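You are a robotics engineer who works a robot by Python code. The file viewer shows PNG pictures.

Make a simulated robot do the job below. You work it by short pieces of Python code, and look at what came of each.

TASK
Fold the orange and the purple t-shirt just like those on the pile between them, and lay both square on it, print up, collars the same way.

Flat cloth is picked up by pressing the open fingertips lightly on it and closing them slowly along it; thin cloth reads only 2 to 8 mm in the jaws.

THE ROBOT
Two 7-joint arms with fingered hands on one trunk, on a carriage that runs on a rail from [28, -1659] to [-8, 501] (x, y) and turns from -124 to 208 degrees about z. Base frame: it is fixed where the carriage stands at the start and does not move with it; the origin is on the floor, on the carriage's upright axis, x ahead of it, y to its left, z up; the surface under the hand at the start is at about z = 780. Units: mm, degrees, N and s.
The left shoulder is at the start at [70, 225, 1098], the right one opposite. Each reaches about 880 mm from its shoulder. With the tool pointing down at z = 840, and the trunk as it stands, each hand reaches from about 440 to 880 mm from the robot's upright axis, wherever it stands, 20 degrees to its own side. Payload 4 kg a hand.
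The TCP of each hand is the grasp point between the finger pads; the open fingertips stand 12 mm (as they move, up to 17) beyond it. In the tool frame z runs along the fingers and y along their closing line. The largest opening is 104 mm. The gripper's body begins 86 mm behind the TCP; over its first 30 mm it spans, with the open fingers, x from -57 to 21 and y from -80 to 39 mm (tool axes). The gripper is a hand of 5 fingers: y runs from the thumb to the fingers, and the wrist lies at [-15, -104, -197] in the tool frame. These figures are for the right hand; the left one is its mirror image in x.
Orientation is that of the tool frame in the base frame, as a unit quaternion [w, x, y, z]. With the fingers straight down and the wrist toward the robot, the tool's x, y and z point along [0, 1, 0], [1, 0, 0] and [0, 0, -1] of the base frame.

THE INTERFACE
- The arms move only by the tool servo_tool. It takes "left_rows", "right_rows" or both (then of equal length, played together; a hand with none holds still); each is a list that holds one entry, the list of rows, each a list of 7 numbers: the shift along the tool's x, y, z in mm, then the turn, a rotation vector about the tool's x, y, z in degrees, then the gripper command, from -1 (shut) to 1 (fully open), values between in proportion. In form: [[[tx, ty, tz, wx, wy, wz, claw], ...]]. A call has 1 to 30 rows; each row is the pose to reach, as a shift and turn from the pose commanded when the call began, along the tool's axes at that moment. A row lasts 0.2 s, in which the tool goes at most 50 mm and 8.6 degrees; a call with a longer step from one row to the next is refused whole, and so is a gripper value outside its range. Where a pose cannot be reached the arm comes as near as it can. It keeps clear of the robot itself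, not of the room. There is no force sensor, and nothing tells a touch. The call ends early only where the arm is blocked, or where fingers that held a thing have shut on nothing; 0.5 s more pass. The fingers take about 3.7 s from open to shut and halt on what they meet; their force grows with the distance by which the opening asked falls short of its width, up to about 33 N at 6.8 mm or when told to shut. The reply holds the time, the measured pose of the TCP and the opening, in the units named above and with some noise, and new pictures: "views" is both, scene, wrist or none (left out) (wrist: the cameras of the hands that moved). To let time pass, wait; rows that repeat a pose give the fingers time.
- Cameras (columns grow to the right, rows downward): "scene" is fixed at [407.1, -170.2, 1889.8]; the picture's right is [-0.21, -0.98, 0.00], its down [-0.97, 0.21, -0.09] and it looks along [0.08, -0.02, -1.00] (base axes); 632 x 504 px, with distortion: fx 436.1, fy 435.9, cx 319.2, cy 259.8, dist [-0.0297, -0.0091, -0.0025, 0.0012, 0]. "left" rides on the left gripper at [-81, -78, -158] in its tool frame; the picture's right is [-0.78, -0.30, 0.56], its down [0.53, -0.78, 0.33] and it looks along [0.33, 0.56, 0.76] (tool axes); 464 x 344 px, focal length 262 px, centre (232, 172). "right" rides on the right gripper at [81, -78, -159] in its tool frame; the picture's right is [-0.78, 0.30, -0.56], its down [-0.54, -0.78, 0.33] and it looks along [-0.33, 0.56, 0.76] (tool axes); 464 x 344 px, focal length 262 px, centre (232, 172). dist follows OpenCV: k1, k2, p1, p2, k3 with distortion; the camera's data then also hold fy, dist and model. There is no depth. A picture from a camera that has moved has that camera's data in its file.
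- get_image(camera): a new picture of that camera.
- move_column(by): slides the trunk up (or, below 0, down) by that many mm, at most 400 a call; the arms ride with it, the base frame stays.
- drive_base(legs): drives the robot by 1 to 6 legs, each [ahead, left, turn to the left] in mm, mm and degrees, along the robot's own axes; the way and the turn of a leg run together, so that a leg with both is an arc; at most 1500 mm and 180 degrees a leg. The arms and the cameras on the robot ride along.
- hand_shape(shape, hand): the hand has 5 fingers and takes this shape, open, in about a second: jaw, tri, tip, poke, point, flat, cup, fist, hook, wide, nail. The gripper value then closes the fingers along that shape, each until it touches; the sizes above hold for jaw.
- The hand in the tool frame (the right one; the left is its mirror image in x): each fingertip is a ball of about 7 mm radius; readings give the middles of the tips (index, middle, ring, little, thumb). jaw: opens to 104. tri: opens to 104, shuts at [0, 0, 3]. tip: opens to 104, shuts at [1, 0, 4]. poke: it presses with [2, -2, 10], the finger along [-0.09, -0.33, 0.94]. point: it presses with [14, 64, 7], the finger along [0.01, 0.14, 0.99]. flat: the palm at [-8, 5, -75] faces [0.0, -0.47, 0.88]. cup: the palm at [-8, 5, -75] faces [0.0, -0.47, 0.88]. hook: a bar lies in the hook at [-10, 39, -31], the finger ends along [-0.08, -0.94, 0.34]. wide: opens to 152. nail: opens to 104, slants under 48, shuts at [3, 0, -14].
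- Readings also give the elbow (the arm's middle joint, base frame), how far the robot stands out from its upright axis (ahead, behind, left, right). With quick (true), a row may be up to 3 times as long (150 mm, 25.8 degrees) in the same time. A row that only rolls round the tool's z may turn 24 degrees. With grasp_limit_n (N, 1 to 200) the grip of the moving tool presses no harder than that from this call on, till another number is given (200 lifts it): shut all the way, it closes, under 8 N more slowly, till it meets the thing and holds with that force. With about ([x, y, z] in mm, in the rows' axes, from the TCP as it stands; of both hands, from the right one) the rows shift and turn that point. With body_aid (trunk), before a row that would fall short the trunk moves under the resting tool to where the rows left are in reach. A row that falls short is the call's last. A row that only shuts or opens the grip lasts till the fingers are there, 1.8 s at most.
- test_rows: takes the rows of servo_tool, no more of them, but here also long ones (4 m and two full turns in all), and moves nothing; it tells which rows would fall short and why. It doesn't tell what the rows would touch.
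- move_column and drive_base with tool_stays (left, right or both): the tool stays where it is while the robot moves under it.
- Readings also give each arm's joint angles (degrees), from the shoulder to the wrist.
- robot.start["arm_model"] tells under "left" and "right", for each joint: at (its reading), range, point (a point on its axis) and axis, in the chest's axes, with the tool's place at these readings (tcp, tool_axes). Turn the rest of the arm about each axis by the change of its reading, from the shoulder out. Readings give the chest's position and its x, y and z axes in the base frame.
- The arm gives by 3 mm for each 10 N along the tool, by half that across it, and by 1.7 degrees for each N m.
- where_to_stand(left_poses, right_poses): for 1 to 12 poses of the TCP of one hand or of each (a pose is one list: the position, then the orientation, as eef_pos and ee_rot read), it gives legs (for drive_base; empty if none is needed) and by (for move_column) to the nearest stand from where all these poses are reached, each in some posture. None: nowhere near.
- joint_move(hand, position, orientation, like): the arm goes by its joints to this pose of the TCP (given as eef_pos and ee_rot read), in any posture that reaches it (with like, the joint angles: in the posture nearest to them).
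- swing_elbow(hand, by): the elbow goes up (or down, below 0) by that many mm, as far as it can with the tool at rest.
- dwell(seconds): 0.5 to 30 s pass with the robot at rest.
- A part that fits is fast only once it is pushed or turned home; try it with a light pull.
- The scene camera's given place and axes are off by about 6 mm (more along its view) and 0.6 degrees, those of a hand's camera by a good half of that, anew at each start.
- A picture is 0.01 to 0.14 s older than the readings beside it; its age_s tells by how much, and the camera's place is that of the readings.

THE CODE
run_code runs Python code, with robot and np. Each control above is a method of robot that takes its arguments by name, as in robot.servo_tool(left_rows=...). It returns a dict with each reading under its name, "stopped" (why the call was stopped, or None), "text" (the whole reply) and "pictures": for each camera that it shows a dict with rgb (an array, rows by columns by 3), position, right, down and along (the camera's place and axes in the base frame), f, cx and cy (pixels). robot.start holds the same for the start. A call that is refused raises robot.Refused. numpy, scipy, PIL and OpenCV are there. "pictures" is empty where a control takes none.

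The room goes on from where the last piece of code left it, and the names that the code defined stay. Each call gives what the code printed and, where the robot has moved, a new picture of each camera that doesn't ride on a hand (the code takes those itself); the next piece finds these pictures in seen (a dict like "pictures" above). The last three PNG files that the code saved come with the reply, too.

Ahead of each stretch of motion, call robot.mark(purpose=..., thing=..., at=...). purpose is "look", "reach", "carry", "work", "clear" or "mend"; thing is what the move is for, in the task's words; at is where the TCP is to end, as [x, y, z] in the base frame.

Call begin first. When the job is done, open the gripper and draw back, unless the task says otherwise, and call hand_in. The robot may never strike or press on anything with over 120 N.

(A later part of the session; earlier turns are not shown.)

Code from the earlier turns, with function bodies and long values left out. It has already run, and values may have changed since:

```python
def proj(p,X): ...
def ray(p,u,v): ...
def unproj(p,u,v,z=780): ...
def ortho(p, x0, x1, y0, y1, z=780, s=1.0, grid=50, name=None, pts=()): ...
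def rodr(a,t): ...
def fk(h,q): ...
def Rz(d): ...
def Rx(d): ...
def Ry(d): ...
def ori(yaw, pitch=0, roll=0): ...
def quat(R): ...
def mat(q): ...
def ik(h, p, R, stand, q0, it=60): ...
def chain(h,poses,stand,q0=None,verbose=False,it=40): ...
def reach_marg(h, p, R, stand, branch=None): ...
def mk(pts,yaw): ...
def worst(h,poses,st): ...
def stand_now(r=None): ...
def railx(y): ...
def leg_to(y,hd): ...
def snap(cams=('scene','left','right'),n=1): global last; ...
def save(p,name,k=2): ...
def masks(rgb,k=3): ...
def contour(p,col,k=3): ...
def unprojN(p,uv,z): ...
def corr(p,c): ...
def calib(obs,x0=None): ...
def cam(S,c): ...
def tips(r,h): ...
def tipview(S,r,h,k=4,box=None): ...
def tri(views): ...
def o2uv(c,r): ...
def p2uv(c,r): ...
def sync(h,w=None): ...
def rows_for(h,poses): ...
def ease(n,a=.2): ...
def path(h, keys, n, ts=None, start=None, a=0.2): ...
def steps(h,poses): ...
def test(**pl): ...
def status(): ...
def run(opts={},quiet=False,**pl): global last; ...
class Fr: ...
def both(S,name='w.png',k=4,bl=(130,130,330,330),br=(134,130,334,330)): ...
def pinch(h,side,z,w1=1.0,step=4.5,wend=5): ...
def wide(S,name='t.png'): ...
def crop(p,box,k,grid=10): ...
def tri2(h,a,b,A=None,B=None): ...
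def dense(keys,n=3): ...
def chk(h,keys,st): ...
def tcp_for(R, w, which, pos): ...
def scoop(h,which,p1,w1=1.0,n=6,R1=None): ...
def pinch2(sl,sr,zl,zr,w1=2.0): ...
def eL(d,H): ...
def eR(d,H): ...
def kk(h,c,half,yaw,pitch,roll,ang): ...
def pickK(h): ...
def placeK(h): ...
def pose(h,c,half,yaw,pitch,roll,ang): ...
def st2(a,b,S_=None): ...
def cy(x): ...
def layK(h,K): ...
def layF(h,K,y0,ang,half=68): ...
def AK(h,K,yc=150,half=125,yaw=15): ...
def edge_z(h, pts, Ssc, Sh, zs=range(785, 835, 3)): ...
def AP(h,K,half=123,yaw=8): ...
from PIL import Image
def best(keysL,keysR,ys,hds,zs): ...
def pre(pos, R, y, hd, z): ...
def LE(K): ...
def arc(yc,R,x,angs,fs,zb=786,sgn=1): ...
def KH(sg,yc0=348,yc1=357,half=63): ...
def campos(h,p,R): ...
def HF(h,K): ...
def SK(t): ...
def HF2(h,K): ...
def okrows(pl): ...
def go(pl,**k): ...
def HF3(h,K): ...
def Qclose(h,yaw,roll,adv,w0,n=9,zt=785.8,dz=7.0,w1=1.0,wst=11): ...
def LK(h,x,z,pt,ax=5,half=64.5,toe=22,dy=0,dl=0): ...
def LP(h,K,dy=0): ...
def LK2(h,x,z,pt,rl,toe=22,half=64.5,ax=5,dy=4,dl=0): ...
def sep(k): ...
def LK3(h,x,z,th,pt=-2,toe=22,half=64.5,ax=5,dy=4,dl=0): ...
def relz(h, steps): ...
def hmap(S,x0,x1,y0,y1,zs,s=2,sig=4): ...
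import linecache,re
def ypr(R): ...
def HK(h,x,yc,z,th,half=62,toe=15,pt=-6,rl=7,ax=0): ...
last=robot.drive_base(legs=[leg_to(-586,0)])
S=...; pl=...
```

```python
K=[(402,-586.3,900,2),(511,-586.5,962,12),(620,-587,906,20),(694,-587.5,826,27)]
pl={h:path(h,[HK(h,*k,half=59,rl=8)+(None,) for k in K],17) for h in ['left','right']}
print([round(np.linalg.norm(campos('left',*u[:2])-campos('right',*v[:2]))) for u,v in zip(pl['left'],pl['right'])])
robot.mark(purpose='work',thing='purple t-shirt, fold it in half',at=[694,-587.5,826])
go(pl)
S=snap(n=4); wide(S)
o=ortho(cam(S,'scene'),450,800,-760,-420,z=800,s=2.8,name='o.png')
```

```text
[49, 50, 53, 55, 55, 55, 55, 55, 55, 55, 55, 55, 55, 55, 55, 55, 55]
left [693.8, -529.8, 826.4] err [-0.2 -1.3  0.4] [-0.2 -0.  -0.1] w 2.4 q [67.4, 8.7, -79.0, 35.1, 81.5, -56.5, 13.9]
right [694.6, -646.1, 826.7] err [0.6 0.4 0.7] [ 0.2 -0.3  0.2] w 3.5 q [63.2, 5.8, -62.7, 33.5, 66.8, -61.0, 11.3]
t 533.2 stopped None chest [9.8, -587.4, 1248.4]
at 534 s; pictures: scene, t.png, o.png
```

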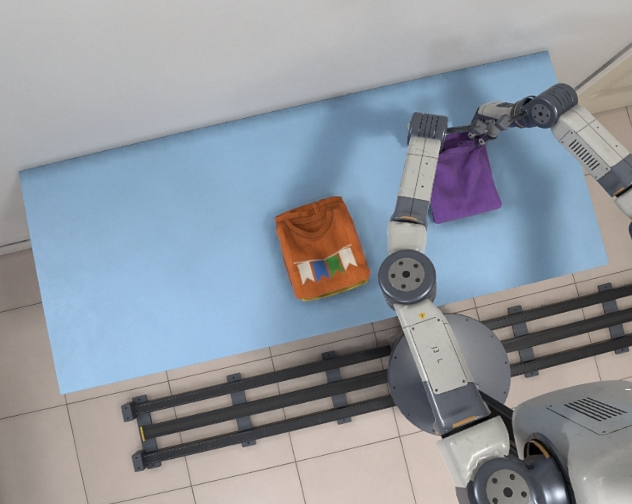

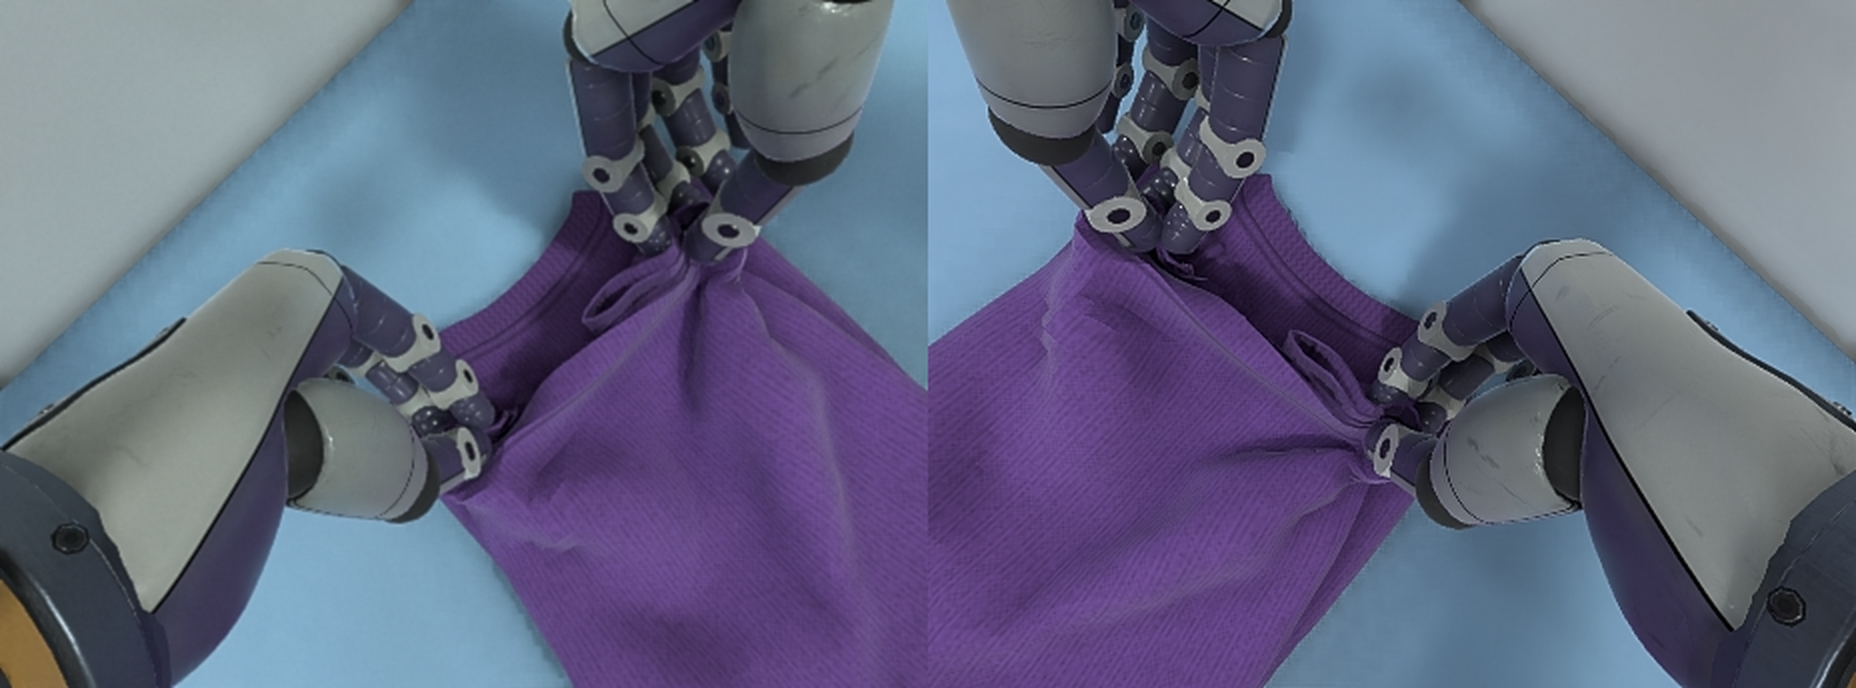

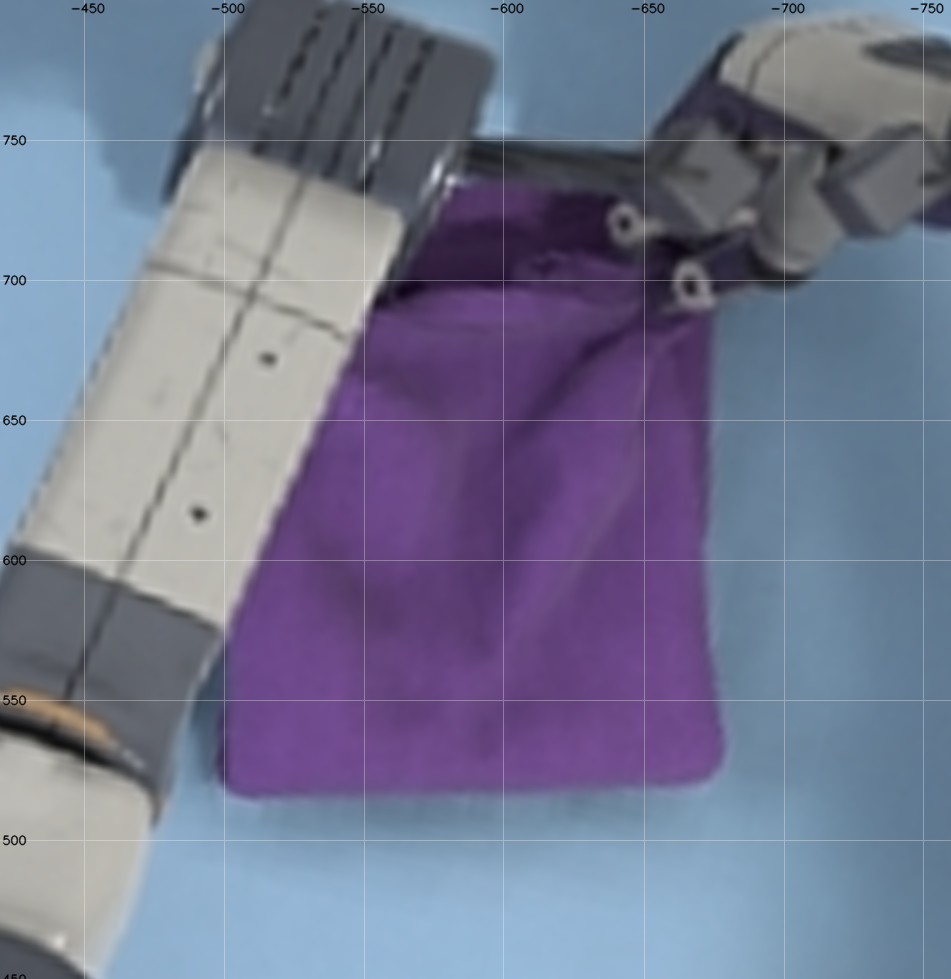

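```python
robot.mark(purpose='clear',thing='purple t-shirt hem',at=[700,-587,895])
pl={}
for h,s in [('left',1),('right',-1)]:
    p,R=HK(h,700,-587.5,820,26,half=60,rl=8)
    a=path(h,[(p,R,1.0)],2); t0=p+R@np.array([0,-8.5,3.3]); b=[]
    for f,u,o,ww,th in [(0,1,0,14,25),(1,1,1,20,23),(3,2,2,26,21),(6,6,3,30,18),(8,18,5,30,14),(6,38,10,30,9),(0,60,17,30,4),(-6,75,22,30,1),(-8,80,24,30,0)]:
        Rr=HK(h,0,0,0,th,rl=8)[1]; b.append((tcp_for(Rr,ww,'thumb',t0+np.array([f,s*o,u])),Rr,ww))
    pl[h]=a+b
print([round(np.linalg.norm(campos('left',*u[:2])-campos('right',*v[:2]))) for u,v in zip(pl['left'],pl['right'])])
go(pl)
S=snap(n=4); wide(S)
o=ortho(cam(S,'scene'),450,800,-760,-420,z=800,s=2.8,name='o.png')
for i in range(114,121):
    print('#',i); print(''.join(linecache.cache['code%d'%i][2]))
```

```text
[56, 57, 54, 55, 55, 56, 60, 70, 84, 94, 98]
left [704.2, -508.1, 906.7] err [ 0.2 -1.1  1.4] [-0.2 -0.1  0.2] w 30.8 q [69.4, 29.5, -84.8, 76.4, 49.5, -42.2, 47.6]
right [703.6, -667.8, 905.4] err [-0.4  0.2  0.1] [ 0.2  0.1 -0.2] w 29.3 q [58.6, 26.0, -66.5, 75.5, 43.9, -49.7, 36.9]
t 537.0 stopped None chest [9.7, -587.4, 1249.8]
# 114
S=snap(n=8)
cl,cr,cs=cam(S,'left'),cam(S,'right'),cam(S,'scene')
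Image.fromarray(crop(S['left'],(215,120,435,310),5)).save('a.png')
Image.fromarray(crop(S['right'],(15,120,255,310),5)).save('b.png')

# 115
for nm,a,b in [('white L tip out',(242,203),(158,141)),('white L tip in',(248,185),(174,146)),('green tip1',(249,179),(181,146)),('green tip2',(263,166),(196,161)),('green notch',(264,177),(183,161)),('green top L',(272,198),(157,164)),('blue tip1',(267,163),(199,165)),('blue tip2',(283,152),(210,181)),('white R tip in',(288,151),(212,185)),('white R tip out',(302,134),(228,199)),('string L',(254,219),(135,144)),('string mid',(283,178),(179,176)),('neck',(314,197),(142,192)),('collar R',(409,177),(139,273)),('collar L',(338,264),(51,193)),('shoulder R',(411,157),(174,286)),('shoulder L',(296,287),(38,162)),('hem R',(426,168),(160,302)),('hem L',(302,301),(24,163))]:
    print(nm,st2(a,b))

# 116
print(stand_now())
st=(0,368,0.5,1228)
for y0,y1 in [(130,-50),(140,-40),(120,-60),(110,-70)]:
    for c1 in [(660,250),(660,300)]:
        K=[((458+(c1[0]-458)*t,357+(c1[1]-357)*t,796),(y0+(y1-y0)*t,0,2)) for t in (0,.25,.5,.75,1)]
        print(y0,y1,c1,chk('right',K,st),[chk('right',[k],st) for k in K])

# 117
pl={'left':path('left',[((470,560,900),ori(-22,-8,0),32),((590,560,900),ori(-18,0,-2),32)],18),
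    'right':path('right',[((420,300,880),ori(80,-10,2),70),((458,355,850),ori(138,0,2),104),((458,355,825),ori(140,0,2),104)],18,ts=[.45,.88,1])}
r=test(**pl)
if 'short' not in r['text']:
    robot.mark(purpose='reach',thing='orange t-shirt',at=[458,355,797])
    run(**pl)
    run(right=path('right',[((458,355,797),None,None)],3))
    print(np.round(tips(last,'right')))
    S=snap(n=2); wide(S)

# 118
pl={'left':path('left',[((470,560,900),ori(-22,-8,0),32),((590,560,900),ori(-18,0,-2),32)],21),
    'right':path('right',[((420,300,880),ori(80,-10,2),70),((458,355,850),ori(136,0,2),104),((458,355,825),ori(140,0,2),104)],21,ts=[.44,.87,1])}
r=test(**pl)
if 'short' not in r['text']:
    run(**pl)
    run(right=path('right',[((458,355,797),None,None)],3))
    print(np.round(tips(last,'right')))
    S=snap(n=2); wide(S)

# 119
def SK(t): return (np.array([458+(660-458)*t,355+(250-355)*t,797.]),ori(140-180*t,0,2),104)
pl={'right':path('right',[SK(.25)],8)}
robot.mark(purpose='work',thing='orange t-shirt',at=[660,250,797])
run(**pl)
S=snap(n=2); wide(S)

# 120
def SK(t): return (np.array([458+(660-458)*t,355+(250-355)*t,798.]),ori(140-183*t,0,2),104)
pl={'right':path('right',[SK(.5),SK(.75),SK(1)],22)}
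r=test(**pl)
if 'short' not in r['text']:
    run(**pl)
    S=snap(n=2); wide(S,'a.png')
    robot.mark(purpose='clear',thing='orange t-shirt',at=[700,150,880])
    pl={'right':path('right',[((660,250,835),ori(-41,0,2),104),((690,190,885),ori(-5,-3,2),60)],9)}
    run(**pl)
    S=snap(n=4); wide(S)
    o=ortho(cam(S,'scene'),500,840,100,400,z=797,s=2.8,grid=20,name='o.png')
at 537 s; pictures: scene, t.png, o.png
```

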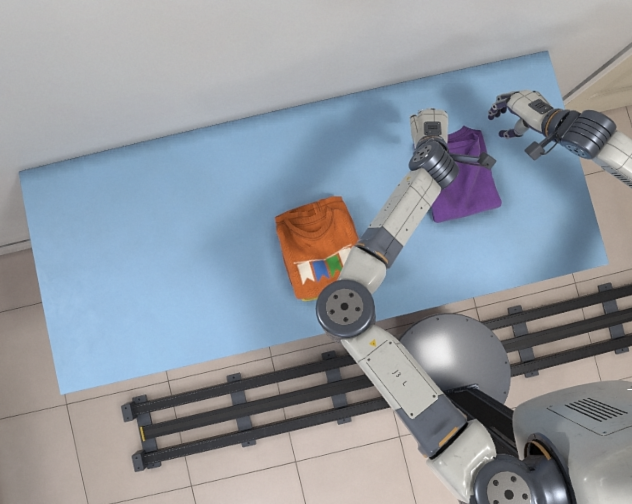

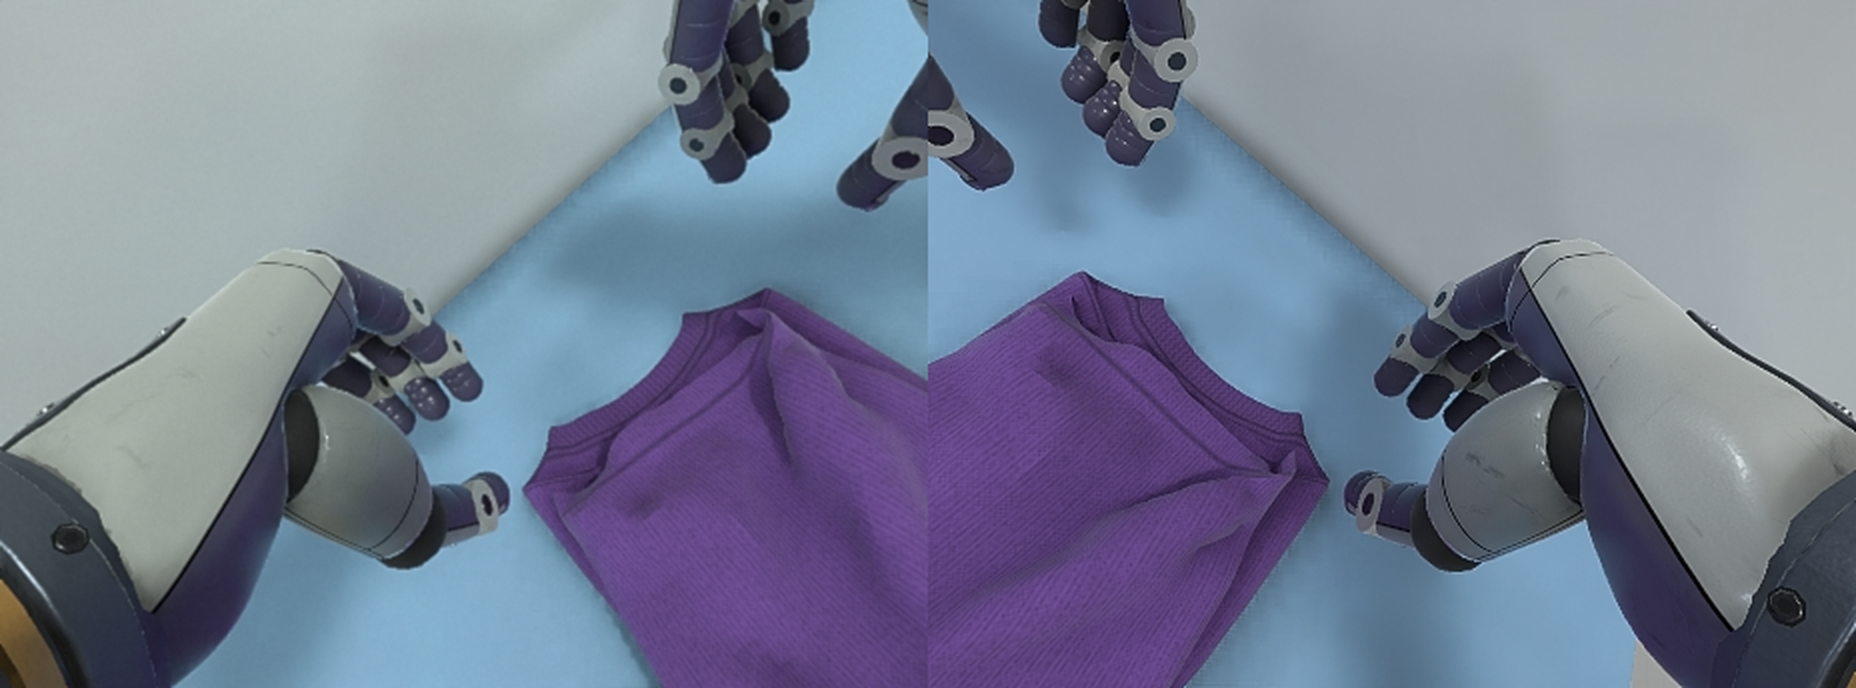

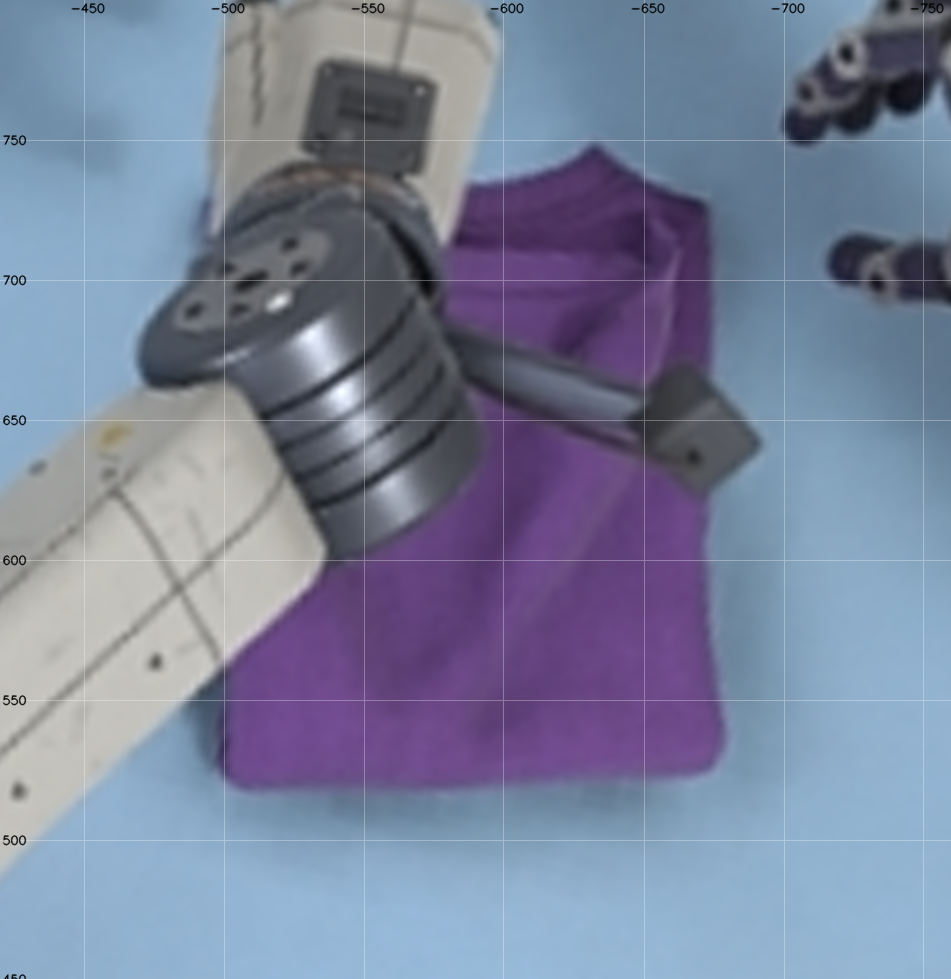

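```python
st=(0,-587,-0.4,1250)
for h,sg in [('right',1),('left',-1)]:
  for y0 in (-55,-43,-30):
    for c1 in [(470,-587),(510,-587),(490,-587-sg*60)]:
        K=[((622+(c1[0]-622)*t,-587+(c1[1]+587)*t,799),(sg*(y0+180*t),0,2*sg)) for t in (0,.25,.5,.75,1)]
        print(h,y0,c1,chk(h,K,st),[chk(h,[k],st) for k in K])
```

```text
right -55 (470, -587) 15 [15, 31, 40, 41, 32]
right -55 (510, -587) 15 [15, 30, 38, 39, 31]
right -55 (490, -647) 15 [15, 32, 42, 45, 30]
right -43 (470, -587) 19 [19, 33, 40, 39, 28]
right -43 (510, -587) 19 [19, 33, 39, 36, 26]
right -43 (490, -647) 19 [19, 35, 43, 43, 26]
right -30 (470, -587) 23 [23, 35, 40, 37, 24]
right -30 (510, -587) 23 [23, 35, 38, 34, 22]
right -30 (490, -647) 23 [23, 37, 42, 37, 22]
left -55 (470, -587) 16 [16, 32, 41, 42, 32]
left -55 (510, -587) 16 [16, 31, 39, 39, 31]
left -55 (490, -527) 16 [16, 33, 43, 46, 30]
left -43 (470, -587) 20 [20, 34, 41, 40, 28]
left -43 (510, -587) 20 [20, 33, 40, 37, 26]
left -43 (490, -527) 20 [20, 36, 44, 43, 26]
left -30 (470, -587) 24 [24, 36, 41, 38, 24]
left -30 (510, -587) 24 [24, 35, 39, 35, 22]
left -30 (490, -527) 24 [24, 37, 43, 37, 22]
at 537 s; pictures: none, as the robot has not moved
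```

```python
Rs=ori(-35,-1.8,2)
pl={'left':path('left',[((640,-440,925),ori(-15,-6,-6),40),((500,-370,930),ori(-15,-7,-5),50)],14,ts=[.4,1]),
    'right':path('right',[((680,-655,900),ori(5,-5,6),55),((622,-590,850),ori(-33,-2,2),104),((620,-587,828),Rs,104)],14,ts=[.3,.85,1])}
print([round(np.linalg.norm(campos('left',*u[:2])-campos('right',*v[:2]))) for u,v in zip(pl['left'],pl['right'])])
robot.mark(purpose='reach',thing='folded purple t-shirt',at=[620,-587,799])
if go(pl):
    run(right=path('right',[((620,-587,799),None,None)],4))
    print(np.round(tips(last,'right')))
    S=snap(n=2); wide(S)
    o=ortho(cam(S,'scene'),450,800,-760,-420,z=800,s=2.8,name='o.png')
```

```text
[100, 104, 108, 113, 115, 115, 116, 123, 135, 156, 183, 210, 229, 239]
left [499.9, -370.9, 930.3] err [-0.1 -0.9  0.3] [-0.2  0.2  0.1] w 49.7 q [61.7, 69.6, -85.3, 125.4, 33.6, -46.2, 62.3]
right [620.0, -586.7, 828.4] err [0.  0.3 0.4] [ 0.  -0.3  0.1] w 99.4 q [49.6, 2.6, -69.6, 70.4, 7.3, -91.4, 94.5]
t 540.2 stopped None chest [9.7, -587.3, 1248.2]
left [499.7, -370.7, 930.3] err [-0.3 -0.7  0.3] [-0.2  0.2  0.1] w 49.7 q [61.7, 69.5, -85.3, 125.3, 33.7, -46.2, 62.2]
right [620.1, -586.9, 800.3] err [0.1 0.1 1.3] [ 0.  -0.3  0.1] w 99.2 q [47.9, 1.6, -70.2, 66.3, 5.7, -87.5, 95.5]
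t 541.5 stopped None chest [9.3, -587.3, 1248.2]
[[ 672. -615.  800.]
 [ 662. -630.  798.]
 [ 653. -645.  801.]
 [ 641. -655.  820.]
 [ 571. -553.  796.]]
at 544 s; pictures: scene, t.png, o.png
```

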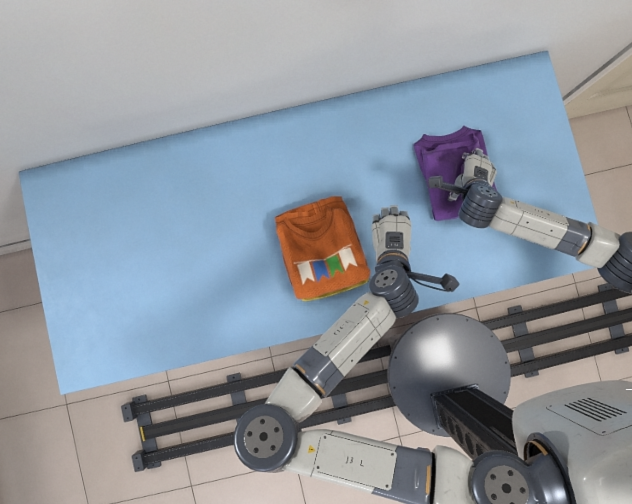

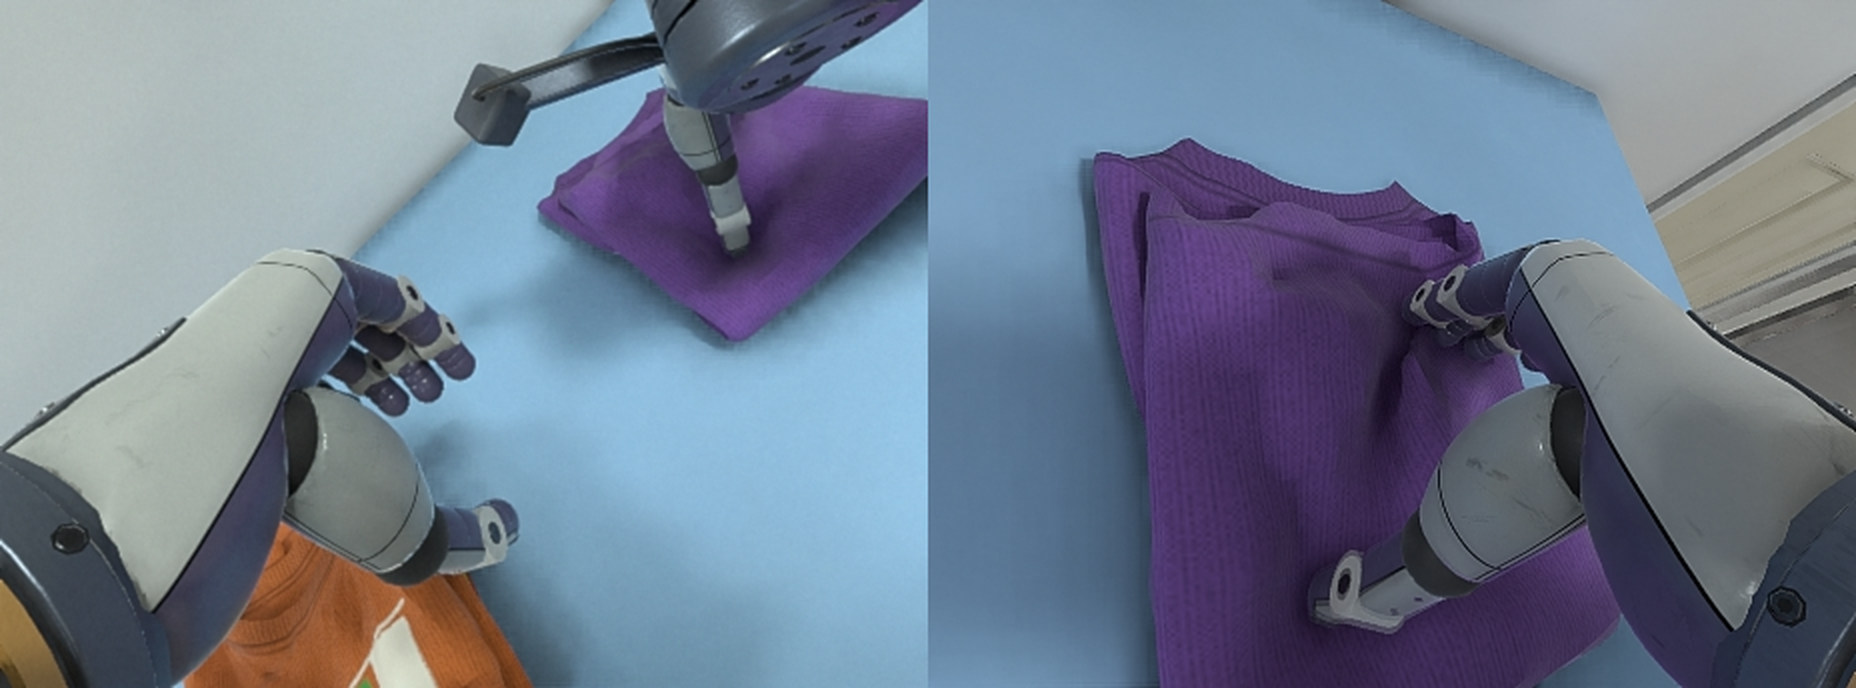

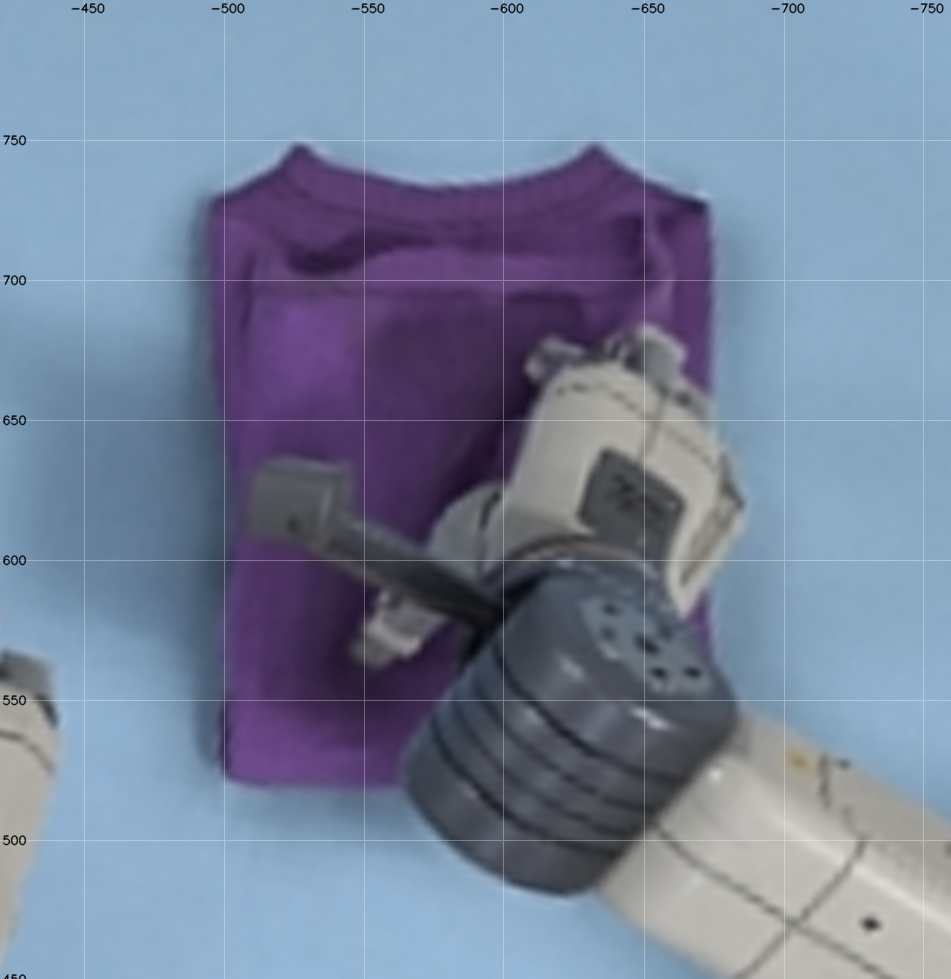

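```python
def SK(t): return (np.array([620+(520-620)*t,-587,798.2]),ori(-35+181*t,-1.8,2),104)
robot.mark(purpose='work',thing='folded purple t-shirt, turn it round',at=[520,-587,798])
go({'right':path('right',[(SK(0)[0],None,None),SK(.25),SK(.5)],15,ts=[.03,.515,1])})
S=snap(n=2); wide(S)
o=ortho(cam(S,'scene'),400,750,-760,-420,z=800,s=2.8,name='o.png')
```

```text
left [499.7, -370.6, 930.4] err [-0.3 -0.6  0.4] [-0.2  0.2  0.1] w 49.7 q [61.7, 69.6, -85.3, 125.4, 33.7, -46.3, 62.2]
right [570.4, -587.1, 800.2] err [ 0.4 -0.1  2. ] [ 0.2 -0.1 -0.2] w 95.3 q [61.9, 25.3, -92.5, 80.7, 64.7, -33.1, 5.8]
t 548.6 stopped None chest [9.4, -587.2, 1248.1]
at 552 s; pictures: scene, t.png, o.png
```

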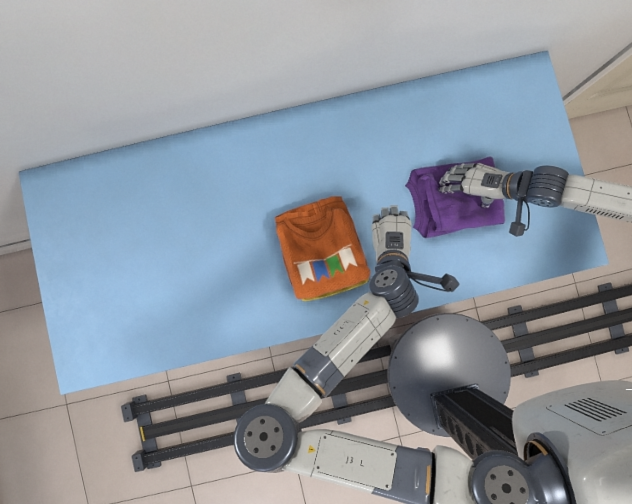

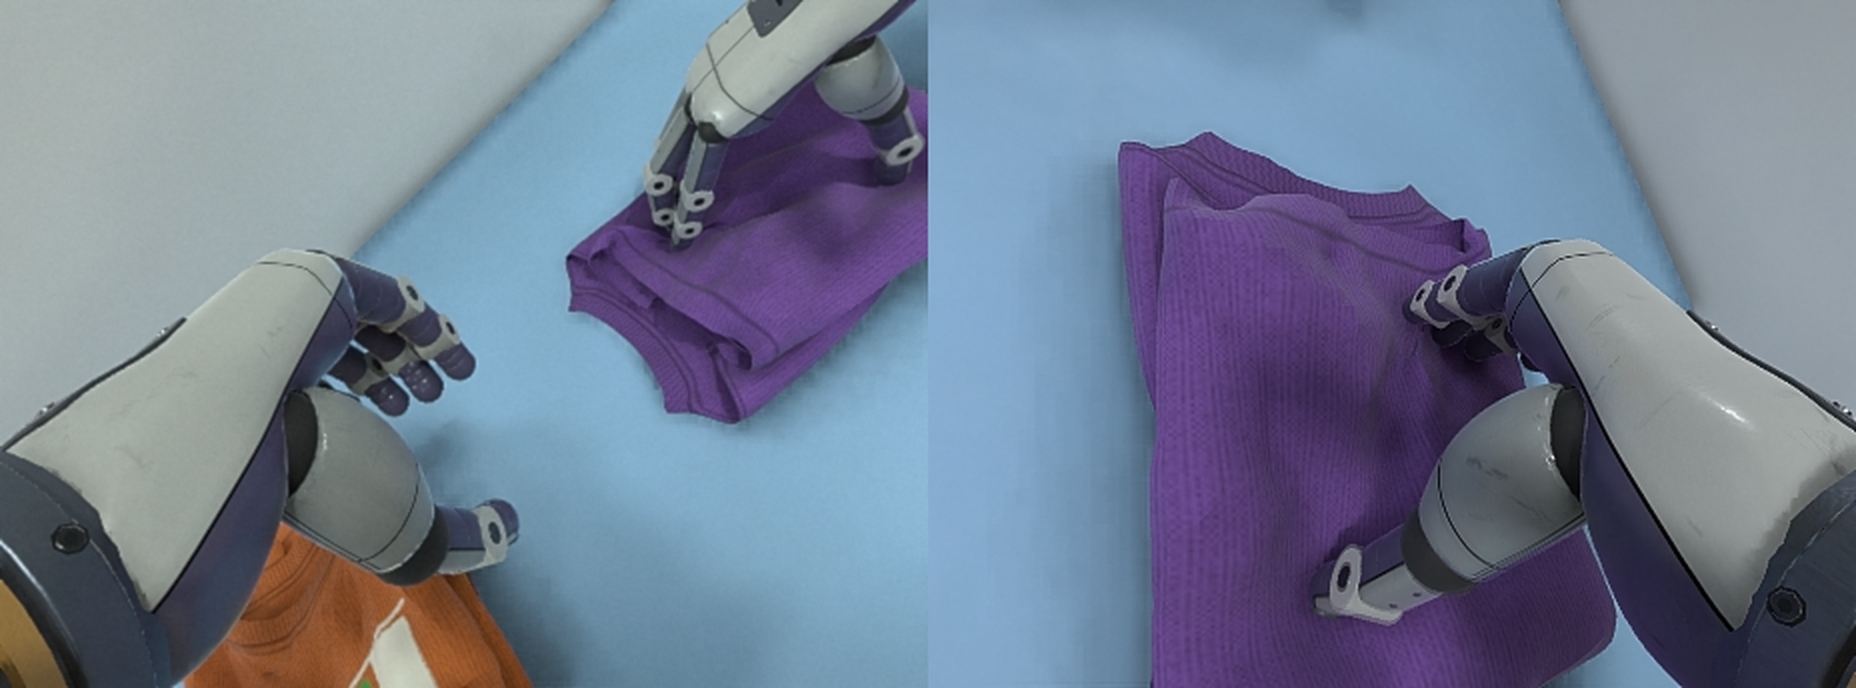

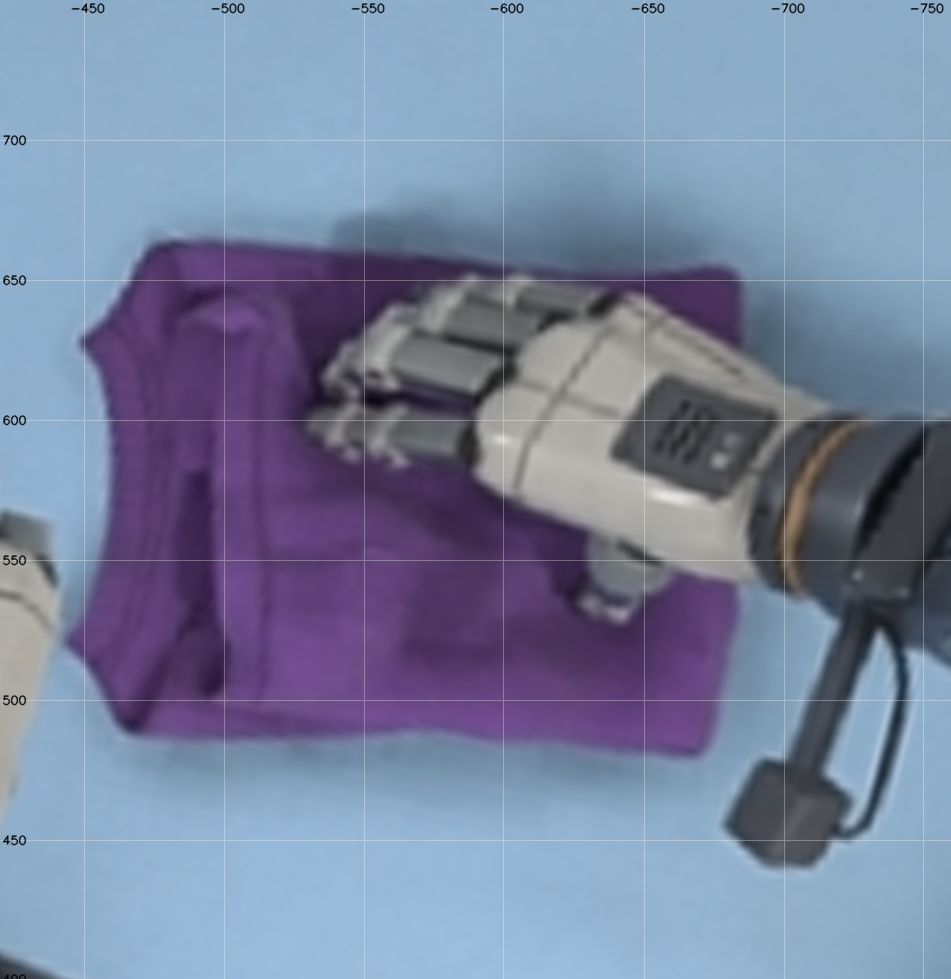

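```python
go({'right':path('right',[SK(.75),(SK(1)[0],ori(149,-1.8,2),104)],15)})
S=snap(n=2); wide(S)
o=ortho(cam(S,'scene'),350,700,-760,-420,z=800,s=2.8,name='o.png')
```

```text
left [499.7, -370.8, 930.4] err [-0.3 -0.8  0.4] [-0.2  0.2  0.1] w 49.7 q [61.6, 69.5, -85.3, 125.3, 33.5, -46.2, 62.3]
right [520.1, -586.8, 799.8] err [0.1 0.2 1.6] [ 0.4  0.2 -0.1] w 93.9 q [64.2, 1.9, -88.2, 39.9, 108.4, -87.9, -115.0]
t 558.9 stopped None chest [9.4, -587.3, 1249.3]
at 562 s; pictures: scene, t.png, o.png
```

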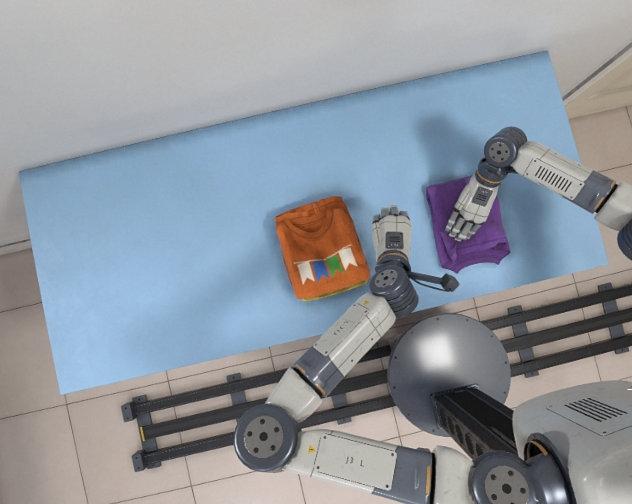

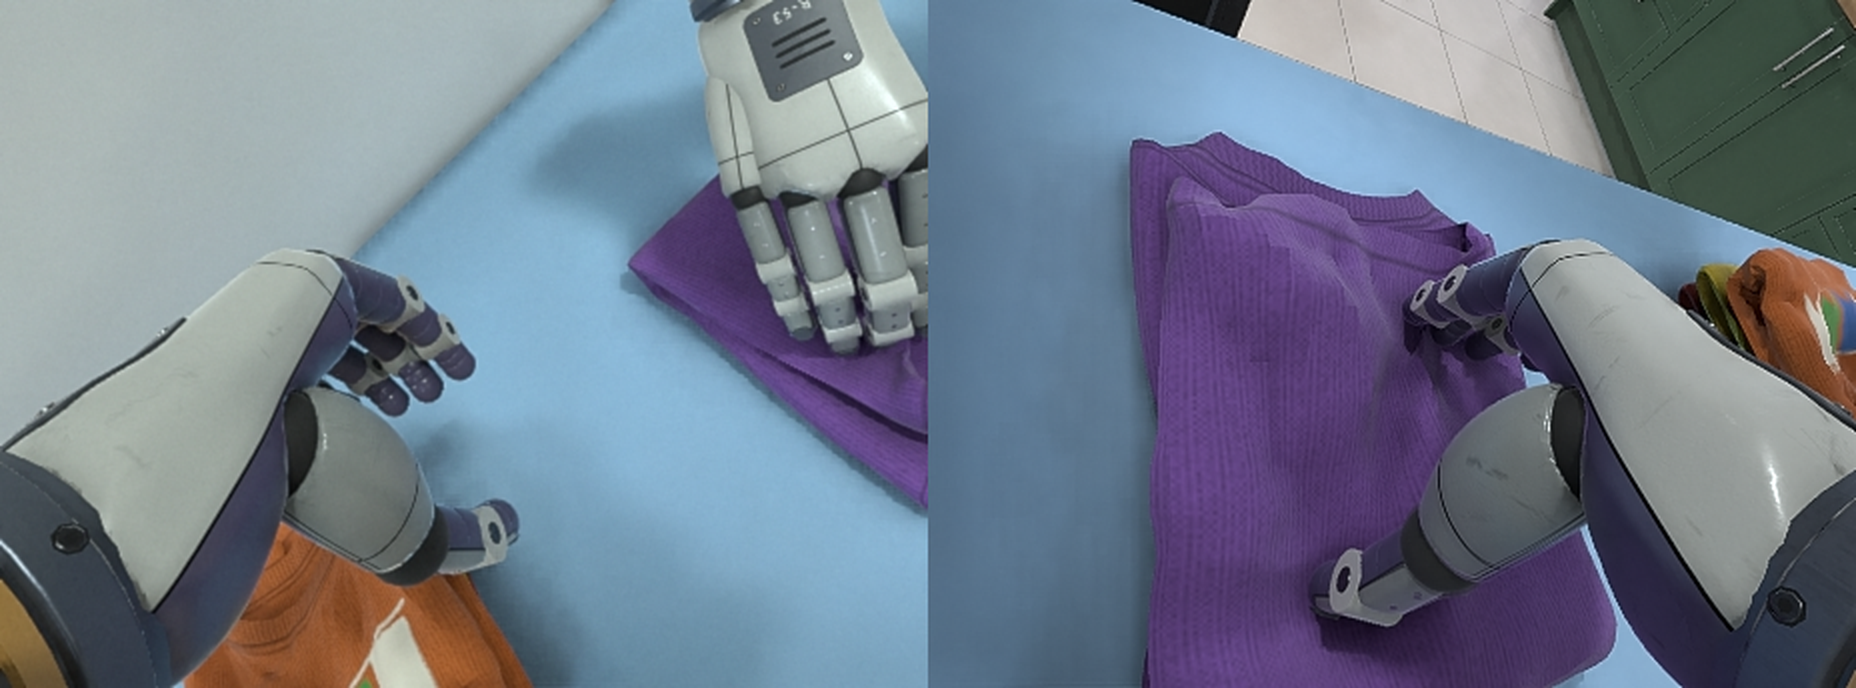

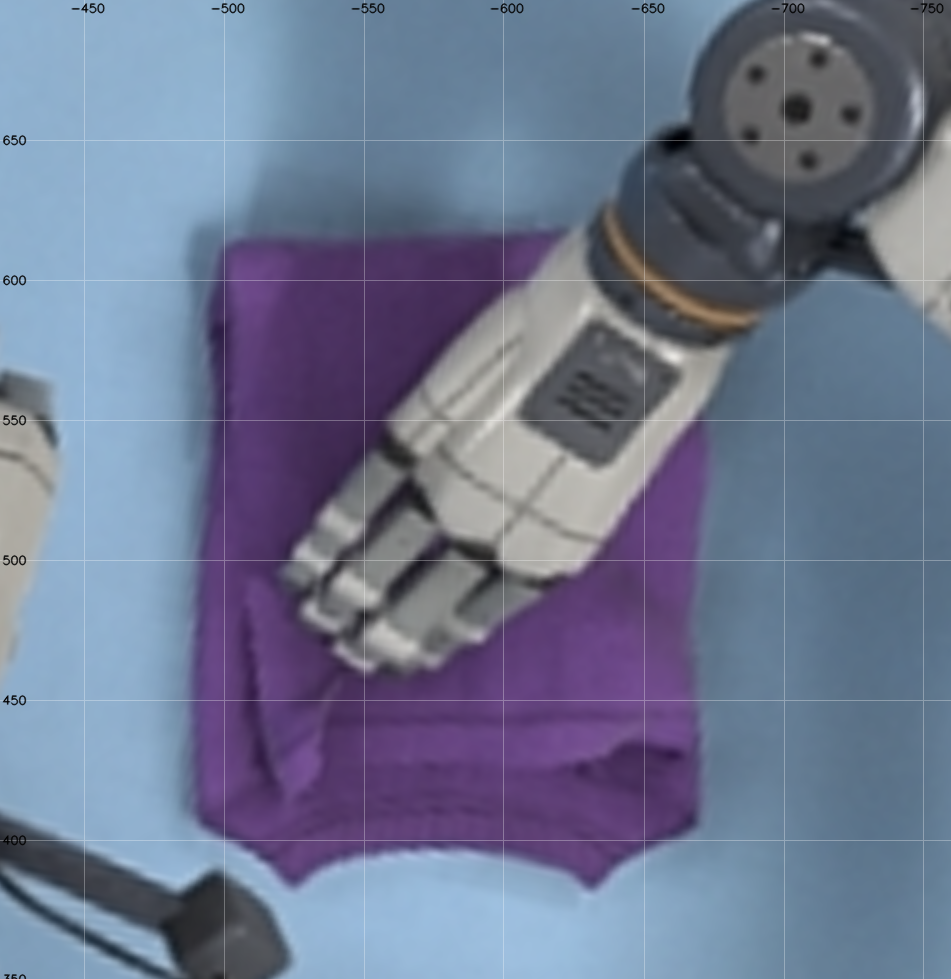

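```python
def QP(h,x,y,z,toe=15,pt=-6,rl=6,ax=0):
    s=1 if h=='left' else -1
    return np.array([x,y,z],float),ori(ax-s*toe,pt,-s*rl)
pl={'right':path('right',[((520,-587,832),ori(147,-1.8,2),104),((490,-615,868),ori(95,-3,3),85),QP('right',422,-642,858)+(62,)],22,ts=[.13,.46,1]),
    'left':path('left',[((490,-385,925),None,52),QP('left',422,-517,858)+(62,)],22,ts=[.35,1])}
print([round(np.linalg.norm(campos('left',*u[:2])-campos('right',*v[:2]))) for u,v in zip(pl['left'],pl['right'])])
print([round(np.linalg.norm(u[0]-v[0])) for u,v in zip(pl['left'],pl['right'])])
print([round(np.linalg.norm(campos('left',*u[:2])-(v[0]+v[1]@np.array([-15,0,-110])))) for u,v in zip(pl['left'],pl['right'])])
robot.mark(purpose='reach',thing='folded purple t-shirt, open end',at=[422,-580,858])
go(pl)
S=snap(n=5); wide(S)
o=ortho(cam(S,'scene'),350,700,-760,-420,z=800,s=2.8,name='o.png')
a=ortho(cam(S,'left'),360,490,-690,-470,z=790,s=4,grid=20,name='a.png'); b=ortho(cam(S,'right'),360,490,-690,-470,z=790,s=4,grid=20,name='b.png')
Image.fromarray(np.hstack([np.array(Image.open('a.png')),np.array(Image.open('b.png'))])).save('a.png'); Image.open('o.png').save('o.png'); wide(S)
```

```text
[351, 348, 344, 340, 332, 325, 317, 308, 298, 286, 272, 256, 237, 217, 195, 171, 145, 118, 92, 72, 58, 51]
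[252, 248, 243, 237, 232, 229, 228, 229, 229, 227, 223, 217, 210, 202, 193, 183, 171, 159, 146, 136, 129, 125]
[278, 273, 267, 260, 257, 255, 254, 253, 252, 251, 249, 245, 240, 234, 226, 217, 207, 195, 184, 174, 168, 164]
left [421.7, -517.2, 858.4] err [-0.3 -0.2  0.4] [ 0.1 -0.3  0.2] w 60.5 q [46.9, 45.4, -89.2, 128.8, 6.2, -69.0, 81.4]
right [422.3, -642.4, 858.5] err [ 0.3 -0.4  0.5] [ 0.1 -0.2 -0.1] w 63.6 q [35.2, 40.7, -76.0, 127.3, 6.0, -71.4, 70.9]
t 567.5 stopped None chest [9.7, -587.3, 1249.1]
at 568 s; pictures: scene, a.png, o.png, t.png
```

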